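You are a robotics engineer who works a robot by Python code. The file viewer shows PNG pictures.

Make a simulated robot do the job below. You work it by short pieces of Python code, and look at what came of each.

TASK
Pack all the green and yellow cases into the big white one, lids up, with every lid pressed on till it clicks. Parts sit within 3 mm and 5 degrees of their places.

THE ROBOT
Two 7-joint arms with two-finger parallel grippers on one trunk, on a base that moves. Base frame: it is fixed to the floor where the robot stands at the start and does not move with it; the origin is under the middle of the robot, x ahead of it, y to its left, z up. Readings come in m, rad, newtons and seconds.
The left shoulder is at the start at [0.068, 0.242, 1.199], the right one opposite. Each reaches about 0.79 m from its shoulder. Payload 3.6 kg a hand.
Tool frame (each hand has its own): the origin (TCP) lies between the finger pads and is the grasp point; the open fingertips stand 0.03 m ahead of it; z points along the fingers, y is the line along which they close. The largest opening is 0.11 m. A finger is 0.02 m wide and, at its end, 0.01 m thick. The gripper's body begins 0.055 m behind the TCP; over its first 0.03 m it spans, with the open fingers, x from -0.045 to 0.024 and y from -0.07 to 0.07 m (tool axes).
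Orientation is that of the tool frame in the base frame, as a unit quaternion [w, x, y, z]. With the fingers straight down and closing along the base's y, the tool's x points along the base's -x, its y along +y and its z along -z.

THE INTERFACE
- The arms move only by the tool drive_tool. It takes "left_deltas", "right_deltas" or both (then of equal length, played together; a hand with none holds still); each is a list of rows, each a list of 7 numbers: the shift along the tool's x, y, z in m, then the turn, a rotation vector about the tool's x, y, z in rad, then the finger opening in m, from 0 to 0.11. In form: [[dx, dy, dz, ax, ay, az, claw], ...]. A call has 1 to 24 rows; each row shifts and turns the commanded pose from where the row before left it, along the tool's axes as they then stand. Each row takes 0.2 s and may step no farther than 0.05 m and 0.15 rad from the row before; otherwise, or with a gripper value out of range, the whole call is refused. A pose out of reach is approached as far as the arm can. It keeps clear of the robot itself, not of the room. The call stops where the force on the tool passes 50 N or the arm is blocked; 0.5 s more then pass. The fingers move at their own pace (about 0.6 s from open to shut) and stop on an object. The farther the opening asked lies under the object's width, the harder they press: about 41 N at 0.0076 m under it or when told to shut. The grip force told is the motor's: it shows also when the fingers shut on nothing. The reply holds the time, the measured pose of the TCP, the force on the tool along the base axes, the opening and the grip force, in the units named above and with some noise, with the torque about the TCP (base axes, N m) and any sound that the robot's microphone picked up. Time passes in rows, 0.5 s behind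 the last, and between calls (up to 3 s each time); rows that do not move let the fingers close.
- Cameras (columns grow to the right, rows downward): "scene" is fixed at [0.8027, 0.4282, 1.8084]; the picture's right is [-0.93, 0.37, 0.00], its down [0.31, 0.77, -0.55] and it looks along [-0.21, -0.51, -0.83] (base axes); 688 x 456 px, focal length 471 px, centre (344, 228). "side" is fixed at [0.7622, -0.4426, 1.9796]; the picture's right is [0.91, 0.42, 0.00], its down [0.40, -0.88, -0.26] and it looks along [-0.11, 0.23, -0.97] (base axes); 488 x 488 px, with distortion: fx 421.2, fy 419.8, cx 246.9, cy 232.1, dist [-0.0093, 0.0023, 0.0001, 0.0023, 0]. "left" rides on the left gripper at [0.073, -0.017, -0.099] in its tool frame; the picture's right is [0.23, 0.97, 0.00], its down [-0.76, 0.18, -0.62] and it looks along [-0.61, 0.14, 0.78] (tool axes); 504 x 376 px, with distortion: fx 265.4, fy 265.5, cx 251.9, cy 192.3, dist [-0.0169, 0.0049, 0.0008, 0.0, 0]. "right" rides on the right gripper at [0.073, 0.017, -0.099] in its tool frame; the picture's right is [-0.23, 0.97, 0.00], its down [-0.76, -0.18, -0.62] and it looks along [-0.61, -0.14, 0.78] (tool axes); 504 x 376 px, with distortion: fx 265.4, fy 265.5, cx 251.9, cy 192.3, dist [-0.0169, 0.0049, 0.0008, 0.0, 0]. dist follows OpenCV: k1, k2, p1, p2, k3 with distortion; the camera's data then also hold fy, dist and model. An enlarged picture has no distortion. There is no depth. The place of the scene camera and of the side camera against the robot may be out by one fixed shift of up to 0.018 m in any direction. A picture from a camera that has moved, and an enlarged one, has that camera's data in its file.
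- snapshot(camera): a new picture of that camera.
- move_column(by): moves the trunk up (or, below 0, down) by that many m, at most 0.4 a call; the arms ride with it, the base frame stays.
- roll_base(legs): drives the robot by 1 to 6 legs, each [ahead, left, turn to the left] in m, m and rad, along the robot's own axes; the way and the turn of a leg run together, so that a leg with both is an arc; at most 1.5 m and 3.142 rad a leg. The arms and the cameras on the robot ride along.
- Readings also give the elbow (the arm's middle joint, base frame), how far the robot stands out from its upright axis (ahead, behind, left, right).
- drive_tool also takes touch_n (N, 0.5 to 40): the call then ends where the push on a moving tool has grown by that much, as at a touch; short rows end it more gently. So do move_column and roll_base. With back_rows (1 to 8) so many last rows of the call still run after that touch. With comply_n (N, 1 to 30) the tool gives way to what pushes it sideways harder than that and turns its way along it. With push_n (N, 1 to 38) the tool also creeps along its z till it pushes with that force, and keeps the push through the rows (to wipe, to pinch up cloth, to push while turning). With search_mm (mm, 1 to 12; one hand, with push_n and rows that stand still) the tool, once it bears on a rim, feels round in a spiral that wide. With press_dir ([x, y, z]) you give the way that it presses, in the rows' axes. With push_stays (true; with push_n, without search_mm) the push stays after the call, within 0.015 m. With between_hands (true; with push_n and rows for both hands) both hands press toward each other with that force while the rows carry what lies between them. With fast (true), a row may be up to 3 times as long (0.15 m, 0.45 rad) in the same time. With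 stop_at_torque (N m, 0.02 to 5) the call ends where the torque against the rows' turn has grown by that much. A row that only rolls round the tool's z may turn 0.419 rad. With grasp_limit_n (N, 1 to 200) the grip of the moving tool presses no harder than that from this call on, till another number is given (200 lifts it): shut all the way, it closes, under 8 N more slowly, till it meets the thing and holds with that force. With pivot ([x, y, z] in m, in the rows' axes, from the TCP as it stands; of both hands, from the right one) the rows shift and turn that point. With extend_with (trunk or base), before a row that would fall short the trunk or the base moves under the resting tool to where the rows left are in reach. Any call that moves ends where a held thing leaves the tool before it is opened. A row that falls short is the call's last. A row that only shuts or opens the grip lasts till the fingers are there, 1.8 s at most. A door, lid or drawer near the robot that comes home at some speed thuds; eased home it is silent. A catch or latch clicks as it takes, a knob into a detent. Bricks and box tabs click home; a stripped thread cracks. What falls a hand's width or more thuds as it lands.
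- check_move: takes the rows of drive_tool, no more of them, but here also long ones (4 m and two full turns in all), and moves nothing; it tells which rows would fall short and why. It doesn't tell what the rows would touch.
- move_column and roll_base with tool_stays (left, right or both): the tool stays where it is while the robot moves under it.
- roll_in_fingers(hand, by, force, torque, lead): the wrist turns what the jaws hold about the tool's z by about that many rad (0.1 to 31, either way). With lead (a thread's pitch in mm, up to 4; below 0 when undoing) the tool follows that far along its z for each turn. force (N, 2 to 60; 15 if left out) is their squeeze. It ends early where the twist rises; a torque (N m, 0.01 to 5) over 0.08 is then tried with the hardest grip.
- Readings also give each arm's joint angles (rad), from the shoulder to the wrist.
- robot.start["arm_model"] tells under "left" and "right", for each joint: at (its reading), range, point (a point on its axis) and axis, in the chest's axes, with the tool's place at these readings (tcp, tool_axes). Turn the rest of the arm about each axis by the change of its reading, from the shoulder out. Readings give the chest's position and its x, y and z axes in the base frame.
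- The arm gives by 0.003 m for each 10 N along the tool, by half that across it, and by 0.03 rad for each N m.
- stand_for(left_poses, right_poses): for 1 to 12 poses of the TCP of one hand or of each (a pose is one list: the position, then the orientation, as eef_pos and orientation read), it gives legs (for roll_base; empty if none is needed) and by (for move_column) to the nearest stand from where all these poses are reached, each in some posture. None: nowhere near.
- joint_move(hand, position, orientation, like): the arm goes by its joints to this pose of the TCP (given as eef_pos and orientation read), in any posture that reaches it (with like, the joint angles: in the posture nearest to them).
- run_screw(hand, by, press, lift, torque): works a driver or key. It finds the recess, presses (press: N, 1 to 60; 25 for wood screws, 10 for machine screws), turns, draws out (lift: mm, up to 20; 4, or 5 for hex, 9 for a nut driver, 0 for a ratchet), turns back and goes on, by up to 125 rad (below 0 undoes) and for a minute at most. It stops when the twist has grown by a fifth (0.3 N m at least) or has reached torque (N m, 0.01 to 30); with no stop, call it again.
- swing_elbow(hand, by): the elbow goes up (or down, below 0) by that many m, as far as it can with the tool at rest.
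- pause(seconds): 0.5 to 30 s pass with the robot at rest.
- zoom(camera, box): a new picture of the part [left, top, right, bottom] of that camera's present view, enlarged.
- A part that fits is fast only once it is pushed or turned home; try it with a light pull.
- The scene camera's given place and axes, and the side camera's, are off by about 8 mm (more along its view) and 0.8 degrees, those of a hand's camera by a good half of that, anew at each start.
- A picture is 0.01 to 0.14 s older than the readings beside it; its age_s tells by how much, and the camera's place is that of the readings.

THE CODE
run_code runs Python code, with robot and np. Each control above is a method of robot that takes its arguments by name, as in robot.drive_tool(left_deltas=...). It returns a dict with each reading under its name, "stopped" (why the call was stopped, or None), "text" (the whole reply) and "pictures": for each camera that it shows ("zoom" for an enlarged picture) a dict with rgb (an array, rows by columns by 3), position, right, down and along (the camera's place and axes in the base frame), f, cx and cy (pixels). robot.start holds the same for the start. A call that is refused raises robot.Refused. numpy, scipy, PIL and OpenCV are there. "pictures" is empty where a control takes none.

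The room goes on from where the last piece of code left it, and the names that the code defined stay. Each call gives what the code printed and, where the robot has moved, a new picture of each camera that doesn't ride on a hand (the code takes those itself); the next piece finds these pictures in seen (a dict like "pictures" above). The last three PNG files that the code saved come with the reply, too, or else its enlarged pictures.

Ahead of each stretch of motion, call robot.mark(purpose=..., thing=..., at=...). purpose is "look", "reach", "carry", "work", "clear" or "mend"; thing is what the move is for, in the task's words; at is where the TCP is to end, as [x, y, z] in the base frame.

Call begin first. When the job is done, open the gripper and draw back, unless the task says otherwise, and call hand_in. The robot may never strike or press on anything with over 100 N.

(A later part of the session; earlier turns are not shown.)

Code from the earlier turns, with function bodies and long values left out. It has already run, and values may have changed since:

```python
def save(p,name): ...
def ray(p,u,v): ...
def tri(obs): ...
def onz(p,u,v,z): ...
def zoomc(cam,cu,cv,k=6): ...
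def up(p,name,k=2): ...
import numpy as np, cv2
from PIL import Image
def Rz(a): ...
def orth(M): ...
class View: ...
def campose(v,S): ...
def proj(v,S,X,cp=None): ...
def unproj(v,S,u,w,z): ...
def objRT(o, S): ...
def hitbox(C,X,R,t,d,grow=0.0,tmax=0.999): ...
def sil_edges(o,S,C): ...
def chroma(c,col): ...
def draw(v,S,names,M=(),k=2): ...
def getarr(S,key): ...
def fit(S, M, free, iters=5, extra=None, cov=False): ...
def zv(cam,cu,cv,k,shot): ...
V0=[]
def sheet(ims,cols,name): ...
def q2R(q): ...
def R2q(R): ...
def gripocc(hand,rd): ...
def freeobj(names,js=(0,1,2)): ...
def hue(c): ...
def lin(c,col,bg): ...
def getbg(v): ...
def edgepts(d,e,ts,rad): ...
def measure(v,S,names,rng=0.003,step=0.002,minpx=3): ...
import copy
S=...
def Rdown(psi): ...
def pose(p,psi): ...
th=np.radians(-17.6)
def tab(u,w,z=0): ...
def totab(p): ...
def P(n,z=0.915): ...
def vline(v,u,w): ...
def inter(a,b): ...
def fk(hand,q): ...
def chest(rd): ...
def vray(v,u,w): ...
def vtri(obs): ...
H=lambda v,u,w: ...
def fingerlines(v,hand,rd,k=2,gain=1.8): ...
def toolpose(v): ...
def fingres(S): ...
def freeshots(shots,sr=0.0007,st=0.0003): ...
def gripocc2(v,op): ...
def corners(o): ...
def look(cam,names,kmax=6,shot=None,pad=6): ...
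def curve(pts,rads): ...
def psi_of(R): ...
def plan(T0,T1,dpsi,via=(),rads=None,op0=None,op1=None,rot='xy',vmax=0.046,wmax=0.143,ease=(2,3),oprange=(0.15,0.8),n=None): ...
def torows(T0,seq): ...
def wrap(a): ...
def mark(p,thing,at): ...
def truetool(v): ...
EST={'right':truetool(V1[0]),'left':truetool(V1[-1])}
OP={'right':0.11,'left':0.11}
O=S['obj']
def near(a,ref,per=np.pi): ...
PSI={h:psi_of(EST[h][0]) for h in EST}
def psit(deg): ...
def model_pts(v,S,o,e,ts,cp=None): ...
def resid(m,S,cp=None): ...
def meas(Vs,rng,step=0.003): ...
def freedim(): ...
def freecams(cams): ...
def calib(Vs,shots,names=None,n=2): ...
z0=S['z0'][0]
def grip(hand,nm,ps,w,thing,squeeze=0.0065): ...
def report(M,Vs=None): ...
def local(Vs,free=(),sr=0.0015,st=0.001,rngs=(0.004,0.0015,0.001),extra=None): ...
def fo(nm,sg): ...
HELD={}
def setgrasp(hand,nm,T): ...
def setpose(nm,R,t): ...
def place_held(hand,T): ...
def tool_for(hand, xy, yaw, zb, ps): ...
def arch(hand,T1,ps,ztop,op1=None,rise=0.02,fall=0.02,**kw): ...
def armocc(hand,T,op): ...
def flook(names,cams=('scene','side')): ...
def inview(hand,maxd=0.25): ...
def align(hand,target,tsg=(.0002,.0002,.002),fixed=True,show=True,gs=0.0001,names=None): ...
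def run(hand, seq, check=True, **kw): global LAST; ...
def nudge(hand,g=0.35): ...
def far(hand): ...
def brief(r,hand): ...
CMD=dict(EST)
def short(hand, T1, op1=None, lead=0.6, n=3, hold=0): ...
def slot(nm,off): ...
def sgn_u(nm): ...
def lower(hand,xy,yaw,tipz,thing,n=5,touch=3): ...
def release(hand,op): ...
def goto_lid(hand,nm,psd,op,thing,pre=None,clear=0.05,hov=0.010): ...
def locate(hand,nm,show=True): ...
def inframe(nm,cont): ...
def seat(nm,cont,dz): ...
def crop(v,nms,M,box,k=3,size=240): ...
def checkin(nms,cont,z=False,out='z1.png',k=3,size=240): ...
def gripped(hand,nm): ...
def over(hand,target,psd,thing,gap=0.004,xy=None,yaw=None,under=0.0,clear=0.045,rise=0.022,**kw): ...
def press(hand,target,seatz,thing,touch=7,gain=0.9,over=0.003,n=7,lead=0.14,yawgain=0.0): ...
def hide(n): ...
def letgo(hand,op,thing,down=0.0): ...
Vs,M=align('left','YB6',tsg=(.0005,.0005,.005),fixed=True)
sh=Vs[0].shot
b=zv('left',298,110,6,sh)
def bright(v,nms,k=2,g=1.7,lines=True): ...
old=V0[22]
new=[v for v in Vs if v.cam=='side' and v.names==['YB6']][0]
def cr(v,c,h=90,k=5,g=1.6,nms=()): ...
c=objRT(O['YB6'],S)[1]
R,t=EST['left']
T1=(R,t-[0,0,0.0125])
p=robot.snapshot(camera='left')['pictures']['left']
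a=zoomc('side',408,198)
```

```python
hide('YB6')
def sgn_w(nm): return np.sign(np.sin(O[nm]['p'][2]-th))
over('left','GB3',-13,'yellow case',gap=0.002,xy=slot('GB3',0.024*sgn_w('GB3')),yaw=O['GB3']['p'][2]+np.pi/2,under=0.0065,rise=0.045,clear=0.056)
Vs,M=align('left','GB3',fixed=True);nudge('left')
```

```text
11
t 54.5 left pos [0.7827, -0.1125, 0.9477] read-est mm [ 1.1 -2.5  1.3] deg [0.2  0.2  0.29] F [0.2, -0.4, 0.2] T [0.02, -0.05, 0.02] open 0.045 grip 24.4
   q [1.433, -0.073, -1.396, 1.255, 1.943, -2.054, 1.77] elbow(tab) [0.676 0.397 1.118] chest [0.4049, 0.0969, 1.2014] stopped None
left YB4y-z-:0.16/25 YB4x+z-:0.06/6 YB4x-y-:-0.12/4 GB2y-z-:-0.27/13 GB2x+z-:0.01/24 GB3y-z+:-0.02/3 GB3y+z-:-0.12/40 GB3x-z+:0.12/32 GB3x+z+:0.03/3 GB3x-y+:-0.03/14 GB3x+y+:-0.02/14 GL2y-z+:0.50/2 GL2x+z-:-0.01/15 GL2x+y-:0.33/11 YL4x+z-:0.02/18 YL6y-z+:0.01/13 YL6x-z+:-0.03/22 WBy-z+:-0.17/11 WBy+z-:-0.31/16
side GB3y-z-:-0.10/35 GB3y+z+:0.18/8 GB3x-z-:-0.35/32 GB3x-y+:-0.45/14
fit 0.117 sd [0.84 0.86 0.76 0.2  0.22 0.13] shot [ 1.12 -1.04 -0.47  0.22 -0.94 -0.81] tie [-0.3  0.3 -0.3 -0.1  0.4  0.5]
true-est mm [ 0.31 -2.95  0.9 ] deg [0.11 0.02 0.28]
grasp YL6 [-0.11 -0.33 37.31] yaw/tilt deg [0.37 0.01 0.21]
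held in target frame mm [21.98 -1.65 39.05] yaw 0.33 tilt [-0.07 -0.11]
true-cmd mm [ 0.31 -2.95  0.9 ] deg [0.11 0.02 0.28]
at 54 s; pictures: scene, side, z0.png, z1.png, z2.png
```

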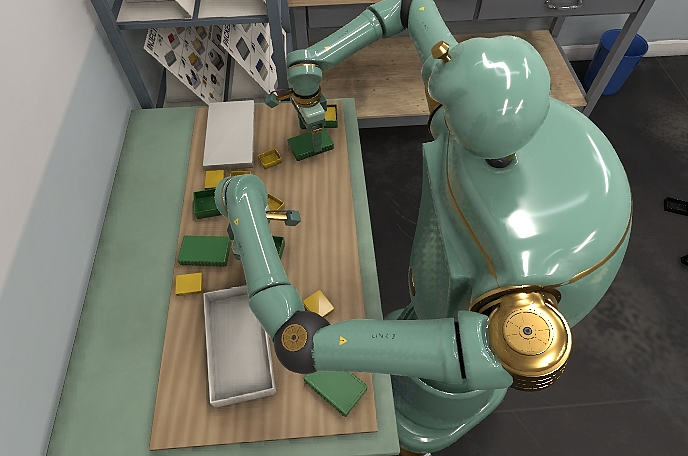

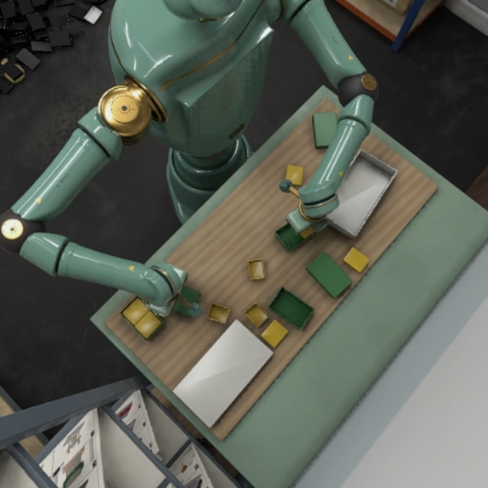

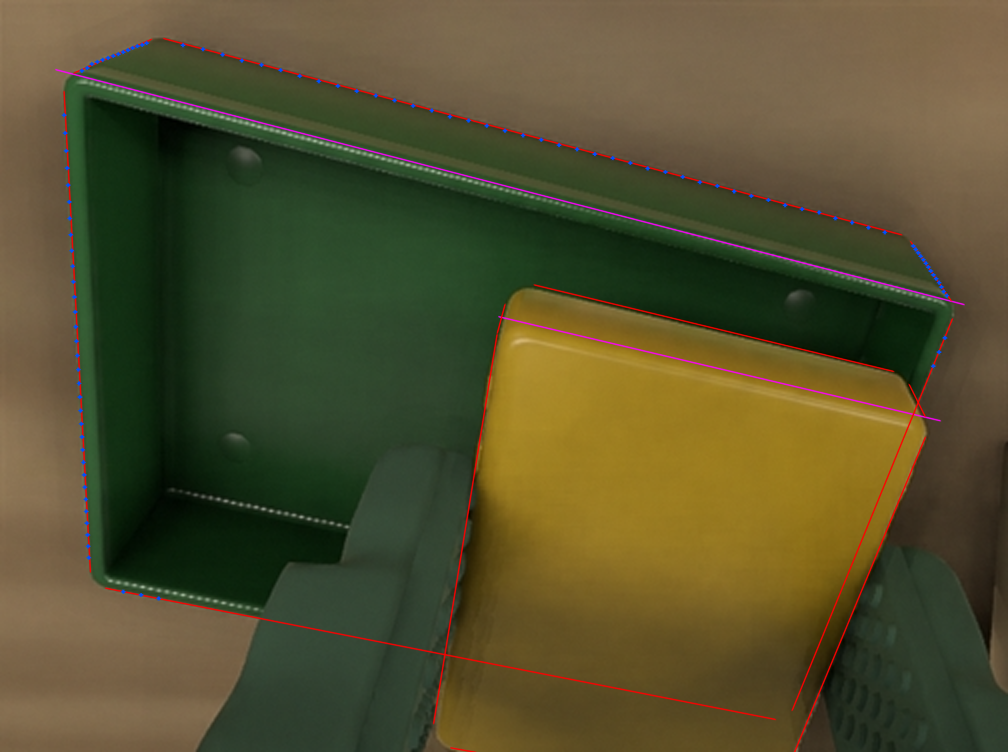

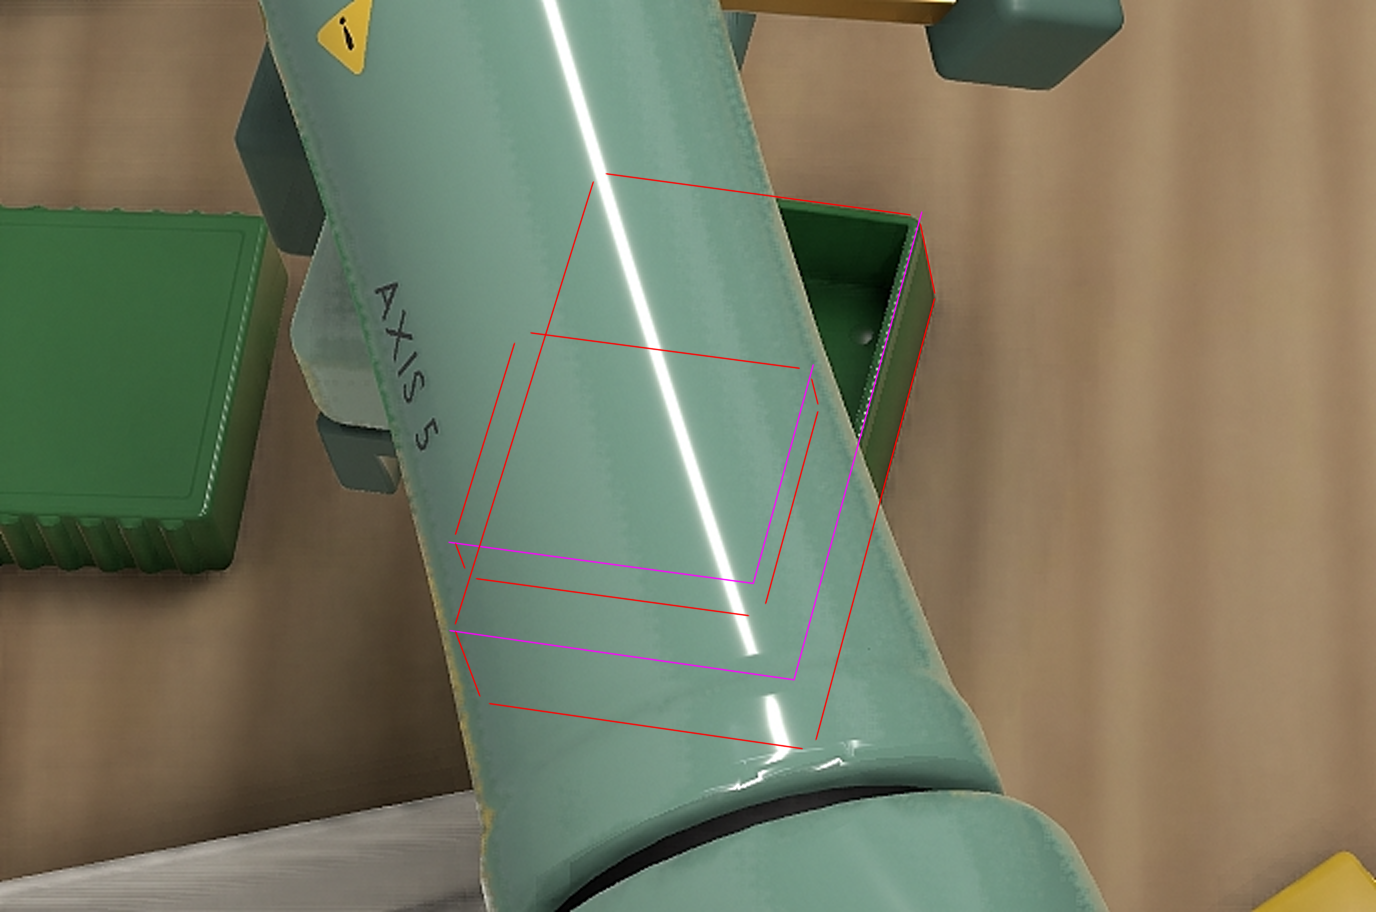

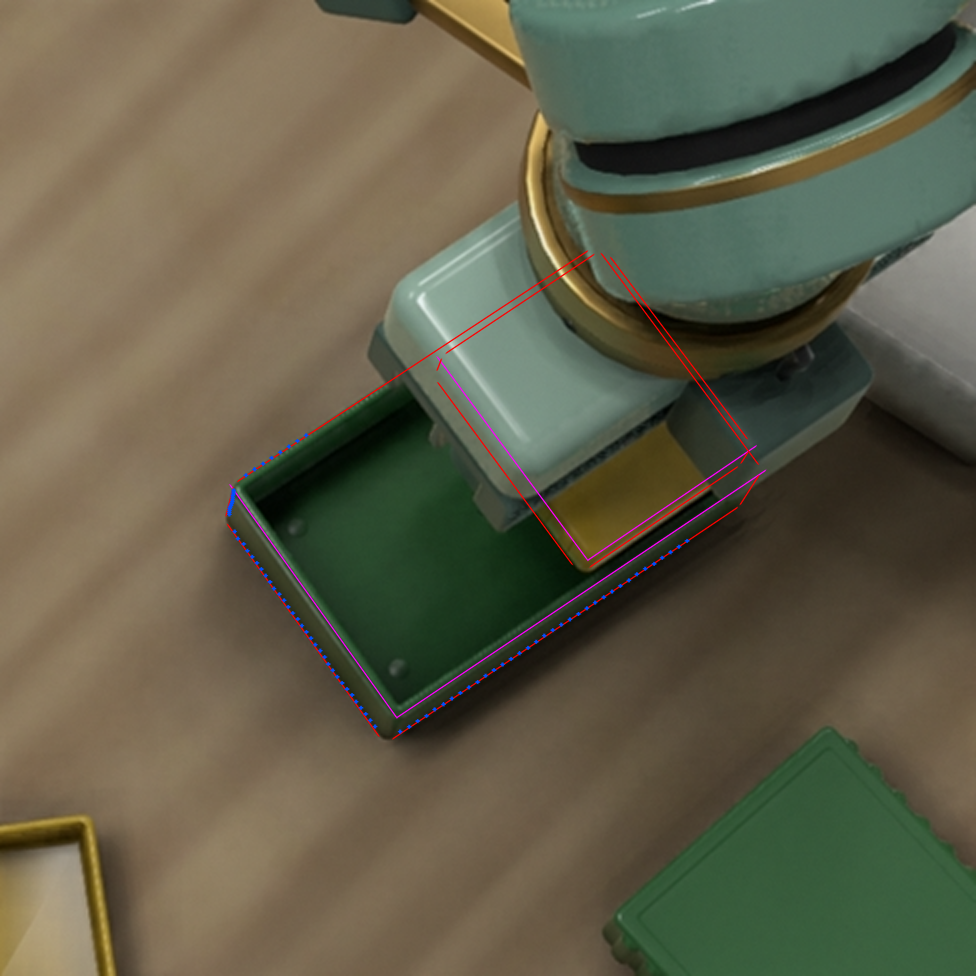

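```python
def damp(d,c=0.0006): 
    n=np.linalg.norm(d);return d*max(0.35,1-c/max(n,1e-9))
def lower(hand,xy,yaw,tipz,thing,n=5,touch=3):
    nm,Rg,tg=HELD[hand];R,t=EST[hand]
    dy=0.6*wrap(2*(yaw-O[nm]['p'][2]))/2;d=damp(np.array(xy)-O[nm]['p'][:2])
    t1=np.r_[t[:2]+d,tipz+0.03];PSI[hand]+=dy
    mark('carry',thing,t1);return run(hand,short(hand,(Rz(dy)@R,t1),n=n,lead=0.4),touch_n=touch)
def press(hand,target,seatz,thing,touch=10,over=0.003,n=7,lead=0.14,yawgain=0.4):
    nm=HELD[hand][0];R,t=EST[hand]
    d=damp(O[target]['p'][:2]-O[nm]['p'][:2],0.0007);dz=seatz-over-O[nm]['p'][3]
    dy=yawgain*wrap(2*(O[target]['p'][2]-O[nm]['p'][2]))/2
    T1=(Rz(dy)@R,t+np.r_[d,dz]);mark('work',thing,T1[1]+[0,0,over]);PSI[hand]+=dy
    return run(hand,short(hand,T1,n=n,lead=lead),touch_n=touch)
r=lower('left',slot('GB3',0.0242*sgn_w('GB3')),O['GB3']['p'][2]+np.pi/2,z0+0.0297+0.0004,'yellow case')
Vs,M=align('left','GB3',tsg=(.001,.001,.01),fixed=False)
```

```text
t 56.0 left pos [0.7822, -0.1089, 0.9378] read-est mm [0.5 1.9 6.7] deg [-0.16  0.13 -0.3 ] F [0.3, -0.4, -0.7] T [-0.02, -0.03, 0.01] open 0.045 grip 24.8
   q [1.412, -0.059, -1.403, 1.269, 1.916, -2.037, 1.752] elbow(tab) [0.677 0.404 1.111] chest [0.4047, 0.0969, 1.2014] stopped stopped in row 5 (left hand): the force on the tool changed by as much as was asked; the commanded pose now lies on the row's line, as far along as the tool got
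   >> stopped in row 5 (left hand) : the force on the tool changed by as much as was asked; the commanded pose now lies on the row's line, as far along as the tool got
left GB2y-z-:-0.49/2 GB2x+z-:0.04/8 GB3y-z+:-0.03/5 GB3y+z-:-0.06/40 GB3x-z+:0.02/32 GB3x-y+:-0.03/14 GB3x+y+:0.06/14 GL2x+z-:-0.00/12 GL2x+y-:0.02/10 YL6y-z+:0.02/24 YL6x-z+:0.00/22 WBy-z+:-0.11/3 WBy+z-:-0.29/16
fit 0.057 sd [0.98 1.23 1.02 0.29 0.33 0.22] shot [ 1.39 -1.37 -0.61 -0.08 -2.49  0.52] tie [ 0.2  0.2  0.1 -0.1  0.2  0.3]
true-est mm [-0.6  -0.19 -0.71] deg [ 0.04  0.05 -0.3 ]
grasp YL6 [-0.11 -0.31 37.29] yaw/tilt deg [ 0.39 -0.01  0.22]
held in target frame mm [25.59  0.3  28.82] yaw -0.22 tilt [-0.07 -0.18]
at 56 s; pictures: scene, side, z0.png
```

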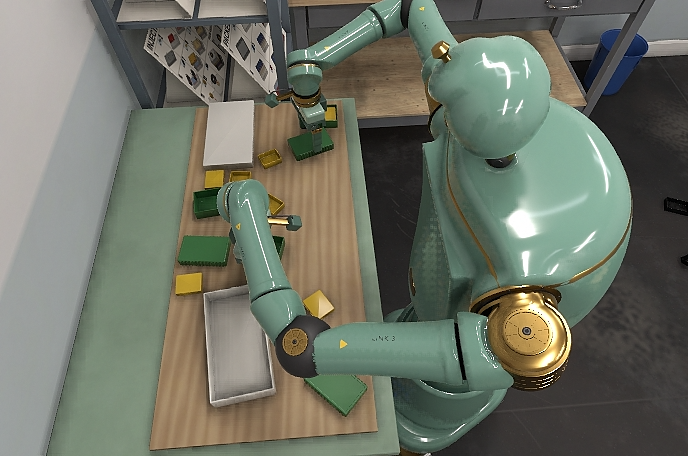

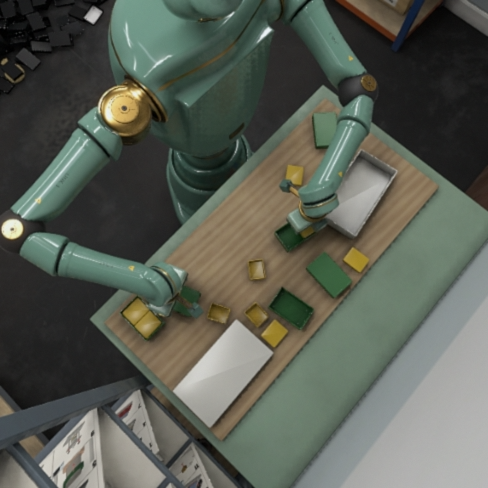

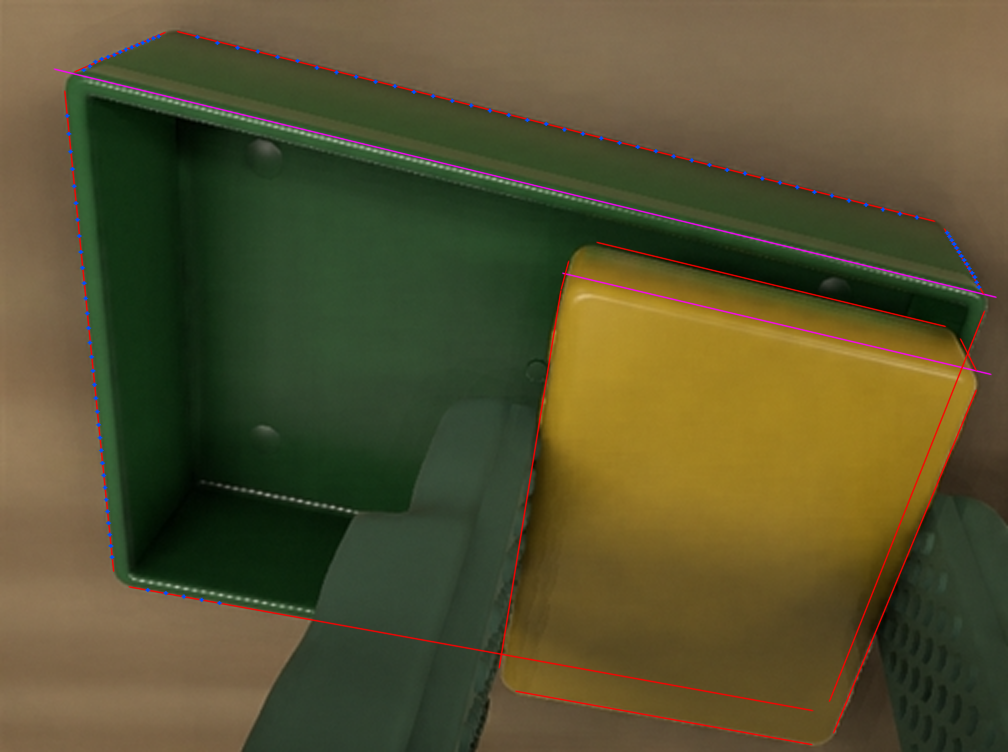

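```python
R,t=EST['left'];CMD['left']=(CMD['left'][0],t.copy())
d=-0.0008*np.array([np.cos(O['GB3']['p'][2]),np.sin(O['GB3']['p'][2]),0])
t1=np.r_[(t+d)[:2],z0+0.0297+0.0004+0.03]
seq=[(R,t+d,OP['left']),(R,t+d+[0,0,-0.001],OP['left']),(R,(t+d+t1)/2-[0,0,.001],OP['left']),(R,t1,OP['left'])]
mark('mend','yellow case',t1);r=run('left',seq,touch_n=3)
Vs,M=align('left','GB3',tsg=(.001,.001,.01),fixed=False)
```

```text
t 57.3 left pos [0.7814, -0.1092, 0.9379] read-est mm [0.2 0.6 6.8] deg [-0.22 -0.03  0.  ] F [0.1, -0.4, -0.1] T [-0.01, 0.0, 0.02] open 0.045 grip 24.1
   q [1.412, -0.061, -1.403, 1.267, 1.916, -2.035, 1.752] elbow(tab) [0.677 0.403 1.117] chest [0.4047, 0.0969, 1.2014] stopped stopped in row 4 (left hand): the force on the tool changed by as much as was asked; the commanded pose now lies on the row's line, as far along as the tool got
   >> stopped in row 4 (left hand) : the force on the tool changed by as much as was asked; the commanded pose now lies on the row's line, as far along as the tool got
left GB2x+z-:0.02/6 GB3y-z+:-0.02/4 GB3y+z-:-0.06/40 GB3x-z+:0.03/32 GB3x-y+:-0.03/14 GB3x+y+:0.10/14 GL2x+z-:-0.01/14 GL2x+y-:-0.06/9 YL6y-z+:0.02/26 YL6x-z+:-0.00/22 WBy-z+:-0.05/3 WBy+z-:-0.04/15
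fit 0.052 sd [1.04 1.22 1.01 0.29 0.33 0.22] shot [-0.09 -0.94 -0.77  0.53 -2.09  0.4 ] tie [ 0.1  0.2  0.  -0.1  0.2  0.2]
true-est mm [-0.17 -0.4  -0.98] deg [-0.04 -0.11  0.04]
grasp YL6 [-0.1  -0.29 37.29] yaw/tilt deg [ 0.41 -0.02  0.23]
held in target frame mm [25.25  0.18 28.66] yaw -0.33 tilt [-0.09 -0.08]
at 57 s; pictures: scene, side, z0.png
```

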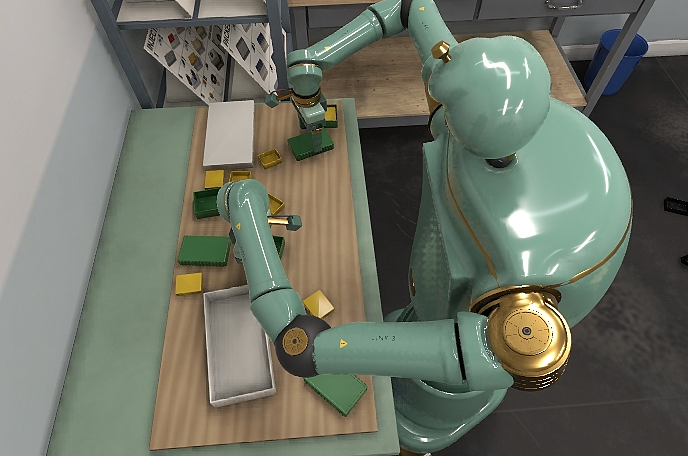

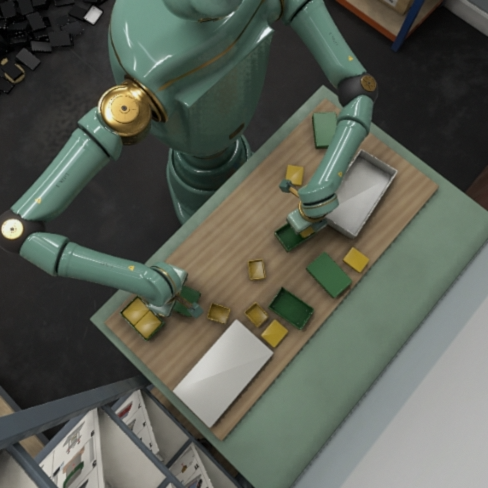

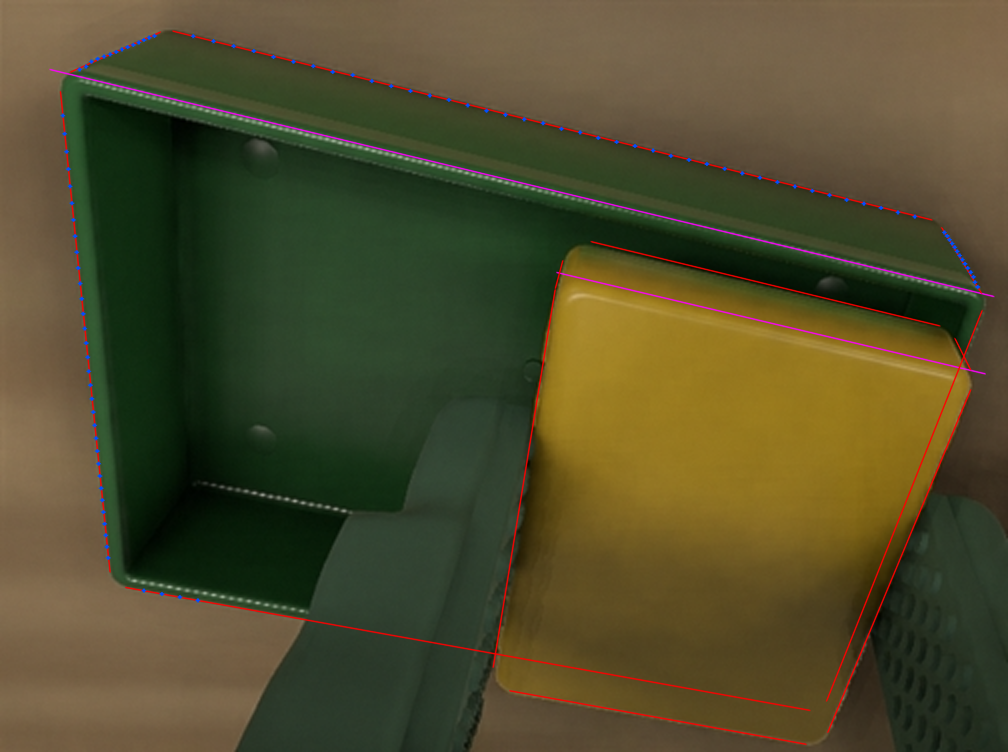

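```python
R,t=EST['left'];CMD['left']=(CMD['left'][0],t.copy())
d=-0.0014*np.array([np.cos(O['GB3']['p'][2]),np.sin(O['GB3']['p'][2]),0])
t1=np.r_[(t+d)[:2],z0+0.029+0.0006+0.03]
seq=[(R,t+d+[0,0,0.001],OP['left']),(R,t+d+[0,0,0.0],OP['left']),(R,(t+d+t1)/2,OP['left']),(R,t1,OP['left'])]
mark('mend','yellow case',t1);r=run('left',seq,touch_n=3)
Vs,M=align('left','GB3',tsg=(.001,.001,.01),fixed=False)
```

```text
t 58.5 left pos [0.7804, -0.1113, 0.9303] read-est mm [-0.1 -0.5 -0.3] deg [-0.16  0.19 -0.03] F [0.7, -0.2, -1.5] T [-0.02, -0.02, -0.03] open 0.045 grip 24.2
   q [1.4, -0.073, -1.407, 1.25, 1.895, -2.021, 1.74] elbow(tab) [0.678 0.398 1.112] chest [0.405, 0.0968, 1.2014] stopped None
left GB3y-z+:-0.07/2 GB3y+z-:-0.05/40 GB3x-z+:0.03/32 GB3x+z+:0.05/12 GB3x-y+:-0.03/14 GB3x+y+:0.00/14 GL2x+z-:0.03/16 GL2x+y-:-0.15/6 YL6x-z+:-0.01/22 WBy+z-:-0.03/15
fit 0.043 sd [1.33 1.36 1.25 0.33 0.34 0.14] shot [-0.78 -0.3  -0.1   0.61 -1.11  0.24] tie [-0.1  0.  -0.1 -0.2  0.  -0.2]
true-est mm [-0.5  -1.68 -0.9 ] deg [-0.12  0.11 -0.04]
grasp YL6 [-0.09 -0.3  37.3 ] yaw/tilt deg [ 0.39 -0.02  0.24]
held in target frame mm [21.83 -0.11 21.41] yaw -0.28 tilt [ 0.09 -0.11]
at 59 s; pictures: scene, side, z0.png
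```

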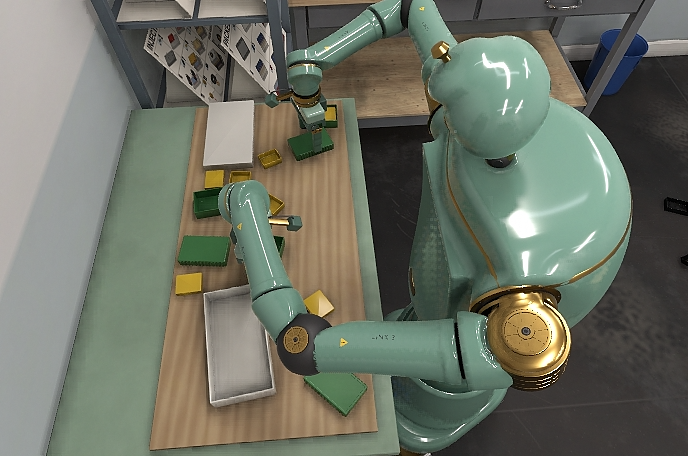

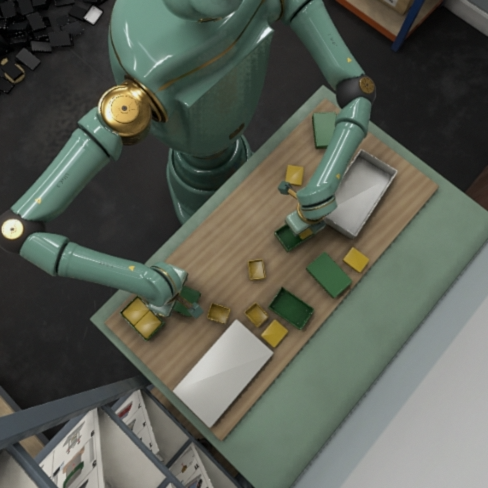

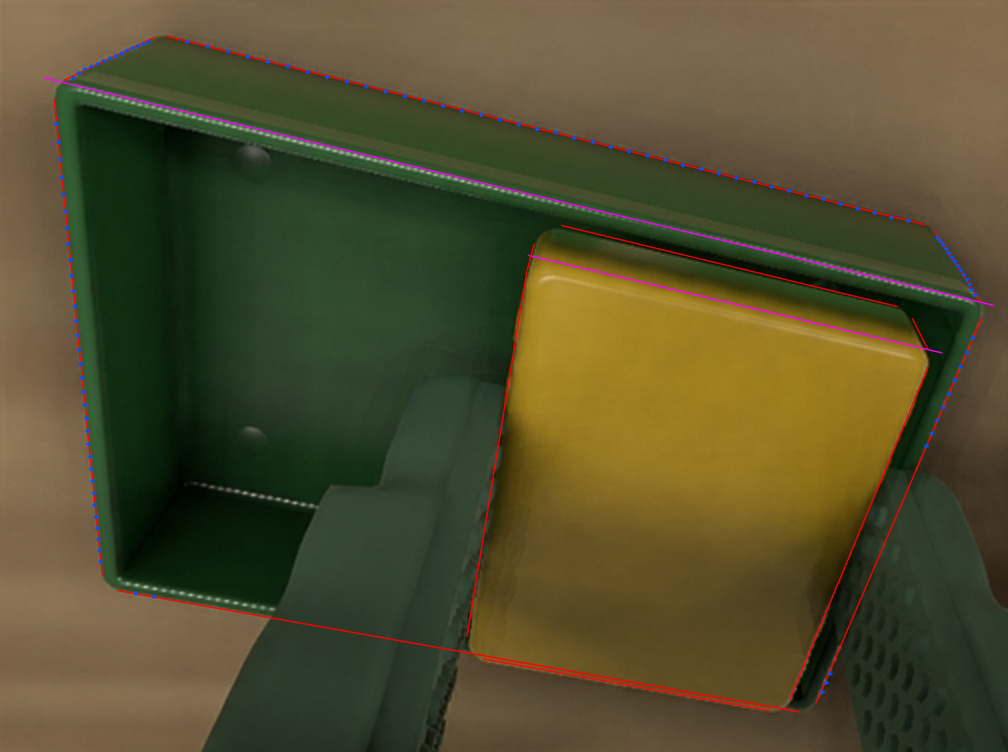

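```python
R,t=EST['left']
d=0.0013*np.array([np.cos(O['GB3']['p'][2]),np.sin(O['GB3']['p'][2]),0])+[0,0,0.0003]
mark('carry','yellow case',t+d);r=run('left',[(R,t+d*0.6,OP['left']),(R,t+d,OP['left'])])
Vs,M=align('left','GB3',tsg=(.001,.001,.01),fixed=False)
```

```text
t 59.3 left pos [0.782, -0.1093, 0.9294] read-est mm [ 1.3  2.1 -0.6] deg [-0.04  0.08  0.01] F [-0.4, 0.2, -0.3] T [0.0, -0.02, 0.0] open 0.045 grip 25.4
   q [1.4, -0.063, -1.408, 1.26, 1.899, -2.023, 1.74] elbow(tab) [0.674 0.402 1.111] chest [0.4049, 0.0968, 1.2014] stopped None
left GB3y-z+:-0.02/3 GB3y+z-:-0.06/40 GB3x-z+:0.02/32 GB3x-y+:-0.03/14 GB3x+y+:0.08/14 GL2x+z-:0.04/14 GL2x+y-:-0.13/6 YL6y-z+:0.45/10 YL6x-z+:-0.00/22 WBy+z-:-0.07/14
fit 0.057 sd [1.36 1.38 1.25 0.34 0.34 0.24] shot [-0.94 -0.43  0.11  0.43 -1.59  0.04] tie [-0.1 -0.2 -0.  -0.2  0.2  0.3]
true-est mm [0.53 1.64 0.26] deg [ 0.07  0.01 -0.  ]
grasp YL6 [-0.09 -0.32 37.3 ] yaw/tilt deg [ 0.41 -0.04  0.26]
held in target frame mm [24.4   0.   21.96] yaw -0.45 tilt [ 0.05 -0.17]
at 59 s; pictures: scene, side, z0.png
```

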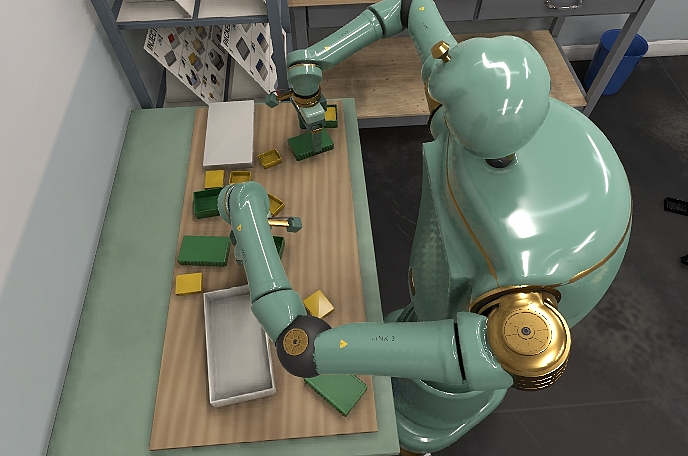

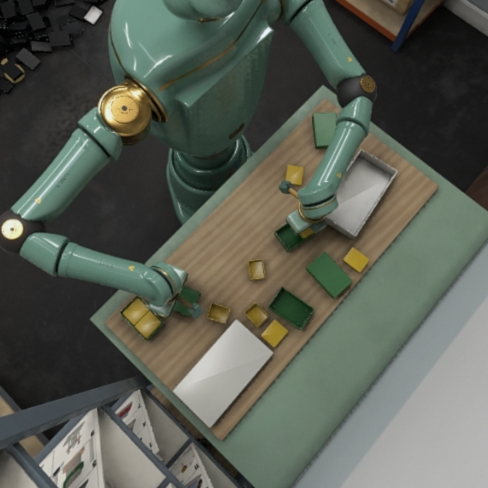

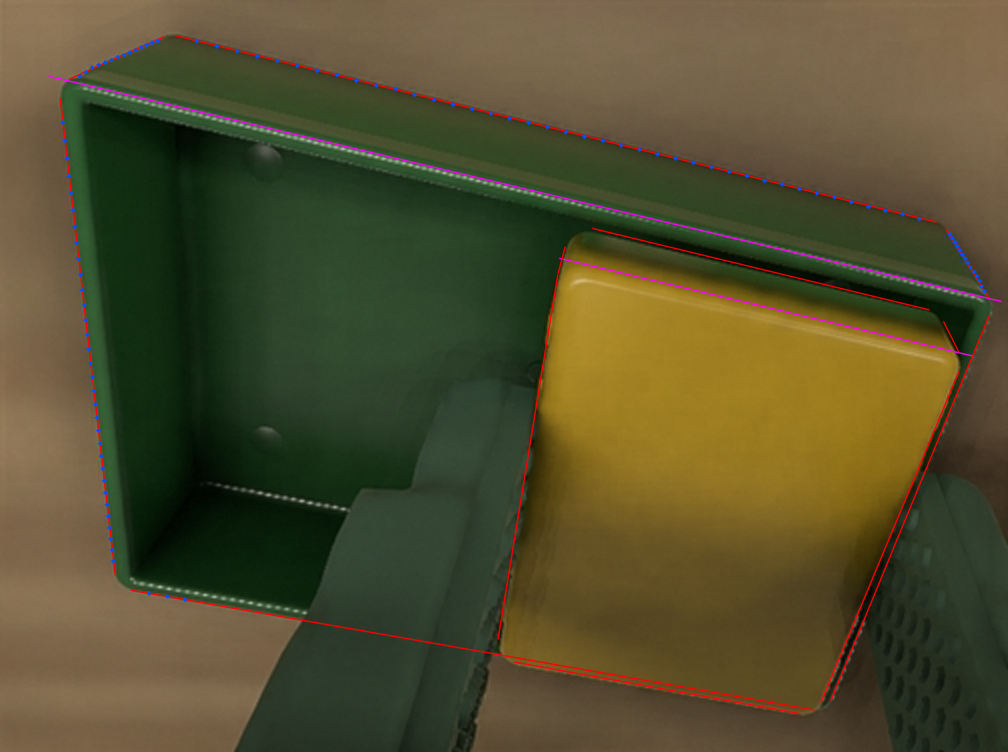

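```python
R,t=EST['left'];mark('clear','yellow case',t);run('left',[(R,t+[0,0,0.0004],0.052)]);HELD.pop('left')
far('left');ps=near(O['GL3']['p'][2],psit(-44));tg=tab(0.66,0.50,1.02);t=EST['left'][1]
seq=plan(EST['left'],(Rdown(ps),tg),ps-PSI['left'],via=[t+[0,0,0.075]],rads=[(0.05,0.1)],op0=0.052,op1=0.085,rot='xy');print(len(seq))
mark('clear','yellow case',tg);run('left',seq);PSI['left']=ps
seat('YL6','GB3',0.0087);checkin(['YL6'],'GB3')
```

```text
t 60.1 left pos [0.7823, -0.1097, 0.9289] read-est mm [ 1.1  0.  -1.7] deg [-0.11  0.08  0.01] F [0.4, -0.9, -0.1] T [0.0, -0.02, 0.0] open 0.0518 grip 0.0
   q [1.398, -0.065, -1.407, 1.257, 1.897, -2.023, 1.738] elbow(tab) [0.674 0.402 1.111] chest [0.4049, 0.0968, 1.2014] stopped None
13
t 63.1 left pos [0.7807, 0.2766, 1.0231] read-est mm [ 0.4 -0.4  3.1] deg [-0.  -0.   0.1] F [0.7, 0.7, -0.1] T [-0.02, 0.0, -0.03] open 0.0849 grip 0.0
   q [1.33, 1.241, -1.094, 2.354, 2.325, -2.164, 1.086] elbow(tab) [0.507 0.739 1.166] chest [0.405, 0.0968, 1.2014] stopped None
YL6y+z+:0.00/27 YL6x+y+:-0.24/4 GB3y-z+:0.06/40 GB3y+z-:-0.02/40 GB3x-z+:-0.03/32 GB3x+z-:0.10/32 GB3x-y+:0.03/14 GB3x+y-:-0.08/14 YL6y-z+:-0.07/5 YL6y+z-:-0.17/27 YL6x+z+:0.12/20 GB3y-z-:0.07/40 GB3y+z+:0.06/40 GB3x-z-:-0.04/32 GB3x+z+:-0.10/32 GB3x-y+:-0.31/14 GB3x+y-:-0.23/14
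YL6 in GB3 [24.26 -1.55  8.7 ] yaw 0.64 tilt [0. 0.]
[0.06 0.08 1.9  0.1  0.1  5.29]
at 63 s; pictures: scene, side, z1.png
```

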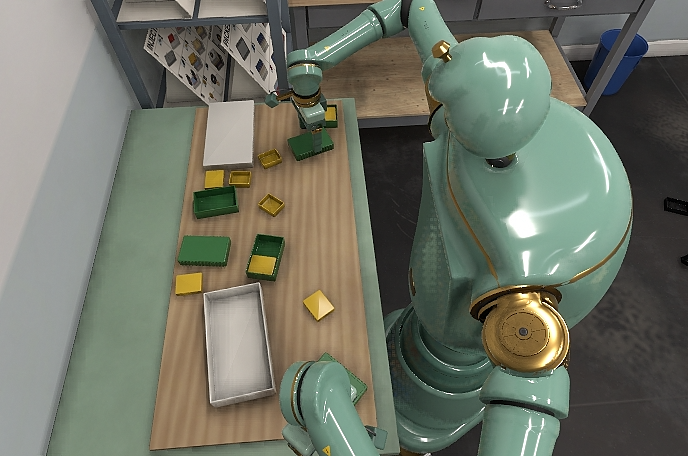

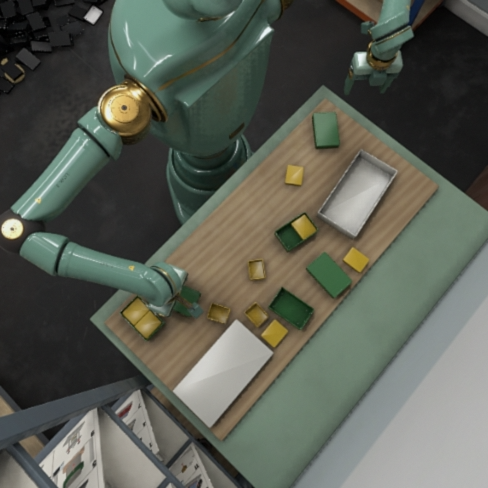

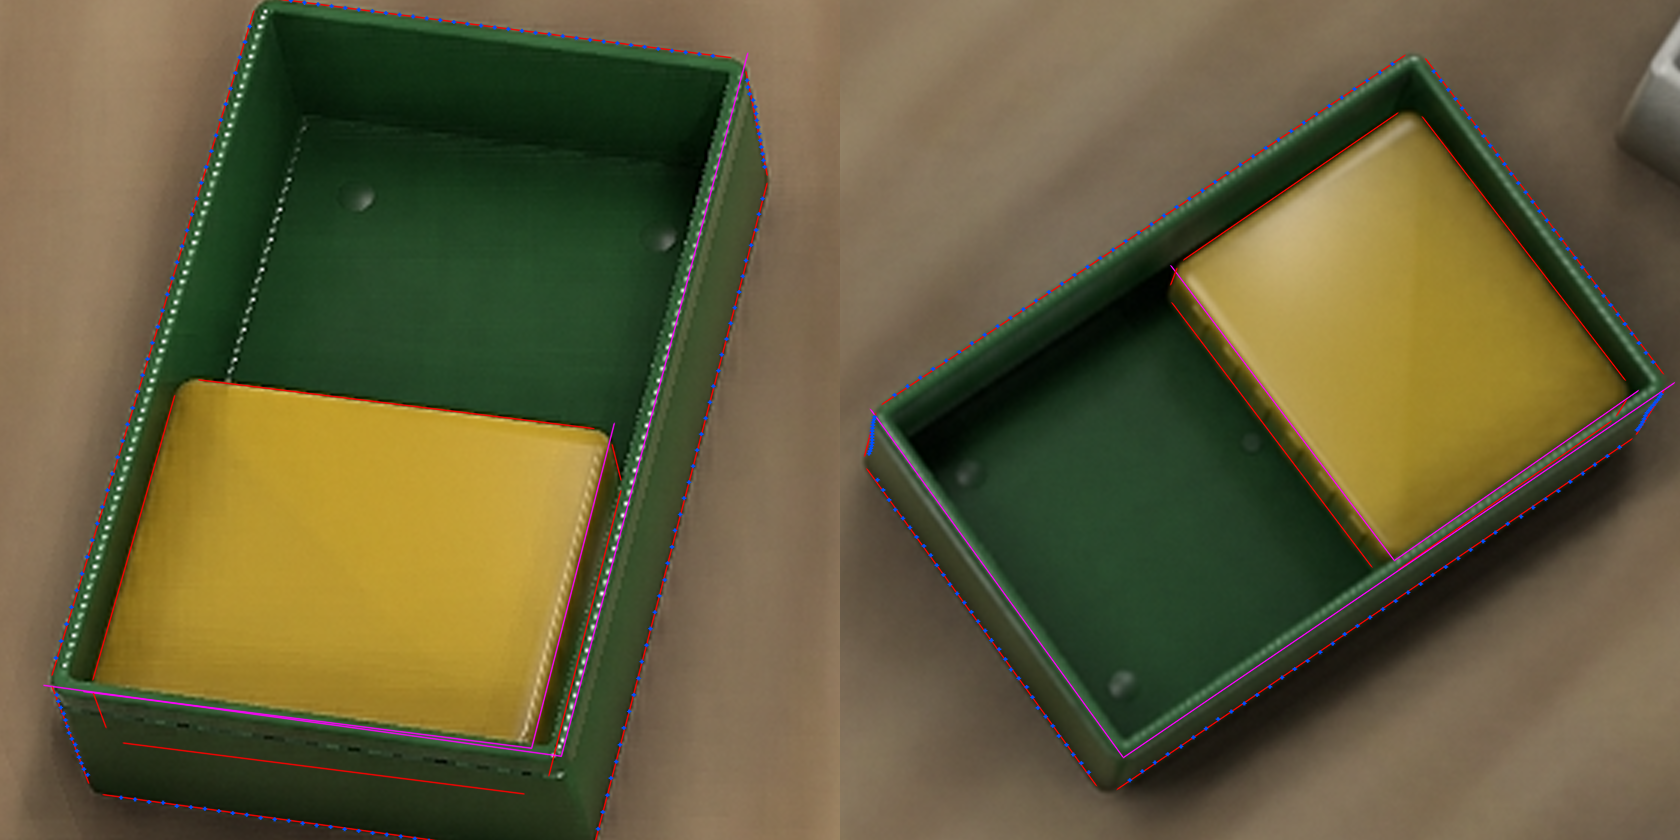

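```python
DEPTH=0.0058
grip('right','GL1',near(O['GL1']['p'][2],PSI['right']),0.0694,'green lid',squeeze=0.0075)
Vh2=gripped('right','GL1')
```

```text
t 65.3 right pos [0.5572, -0.4209, 0.9168] read-est mm [ 0.5  1.  -0.8] deg [-0.23 -0.12 -0.27] F [0.04, 0.24, 0.53] T [-0.06, -0.06, 0.01] open 0.069 grip 40.5
   q [1.36, 1.546, -1.534, 2.044, -2.18, 1.546, -0.304] elbow(tab) [ 0.398 -0.339  1.187] chest [0.4049, 0.0969, 1.2014] stopped None
GB1y-z-:-0.07/10 GB1y+z+:0.00/12 GB1x-z-:0.07/32 GB1x-y+:-0.05/4 GL1y-z+:0.13/4 GL1y+z+:0.56/9 GL1x-z+:0.02/33 GL1x+z-:0.19/11 GL1x+y+:-0.80/8 YL1x-z+:-0.01/22
fit 0.081 sd [1.27 1.38 1.32 0.29 0.35 0.24] shot [-0.15  0.28  0.49 -0.11 -0.29 -0.32]
grasp GL1 [-1.22  0.08 46.03] yaw/tilt deg [-0.79  0.12  0.12]
true-cmd mm [0.29 2.02 0.4 ] deg [-0.11  0.01 -0.3 ]
at 65 s; pictures: scene, side, z0.png
```

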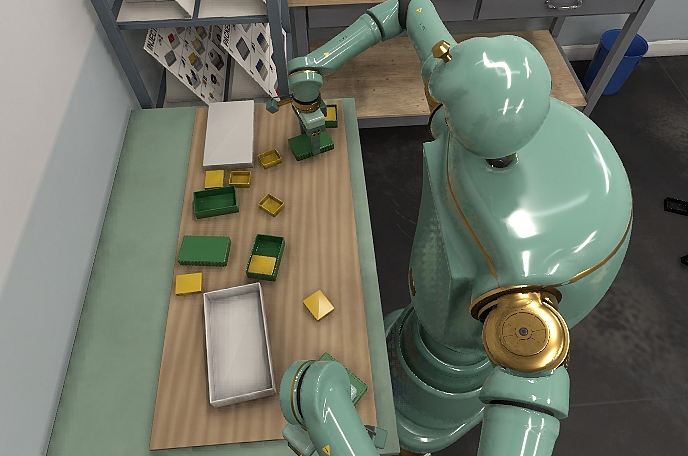

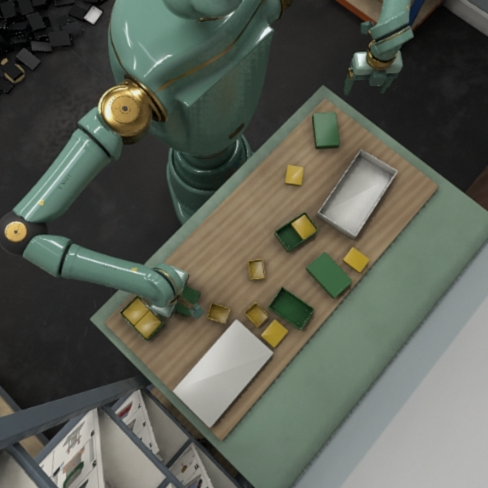

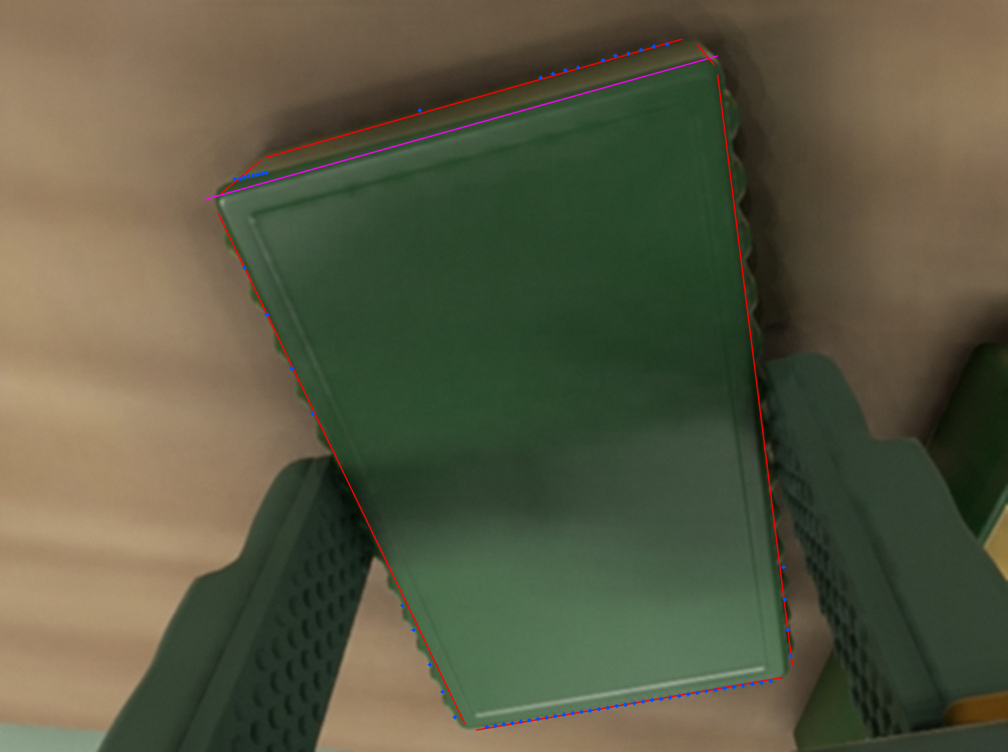

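```python
v=[v for v in Vh2 if v.names==['GL1']][0]
def rectify(v,nm,z,ppm=12,mx=0.006,gain=1.6):
    o=O[nm];R,t=objRT(o,S);d=S['dim'][o['t']]
    xs=np.arange(-d[0]/2-mx,d[0]/2+mx,0.001/ppm);ys=np.arange(-d[1]/2-mx,d[1]/2+mx,0.001/ppm)
    X,Y=np.meshgrid(xs,ys);Pw=np.stack([X,-Y,np.full_like(X,z)],-1).reshape(-1,3)@R.T+t
    uv,_=proj(v,S,Pw);mp=uv.reshape(X.shape+(2,)).astype(np.float32)
    im=cv2.remap(v.rgb,mp[...,0],mp[...,1],cv2.INTER_CUBIC)
    return np.clip(im.astype(float)*gain,0,255).astype(np.uint8),xs,-ys
im,xs,ys=rectify(v,'GL1',0.0222,gain=2.0)
def grid(im,xs,ys,gx,gy):
    im=im.copy()
    for x in gx:
        i=int(round(np.interp(x,xs,np.arange(len(xs)))));im[::6,i]=(255,0,0)
    for y in gy:
        j=int(round(np.interp(-y,-ys,np.arange(len(ys)))));im[j,::6]=(255,0,0)
    return im
Image.fromarray(grid(im,xs,ys,[-.0534,-.048,.048,.0534],[-.0333,-.028,.028,.0333])).save('z0.png')
```

```text
at 65 s; pictures: z0.png
```

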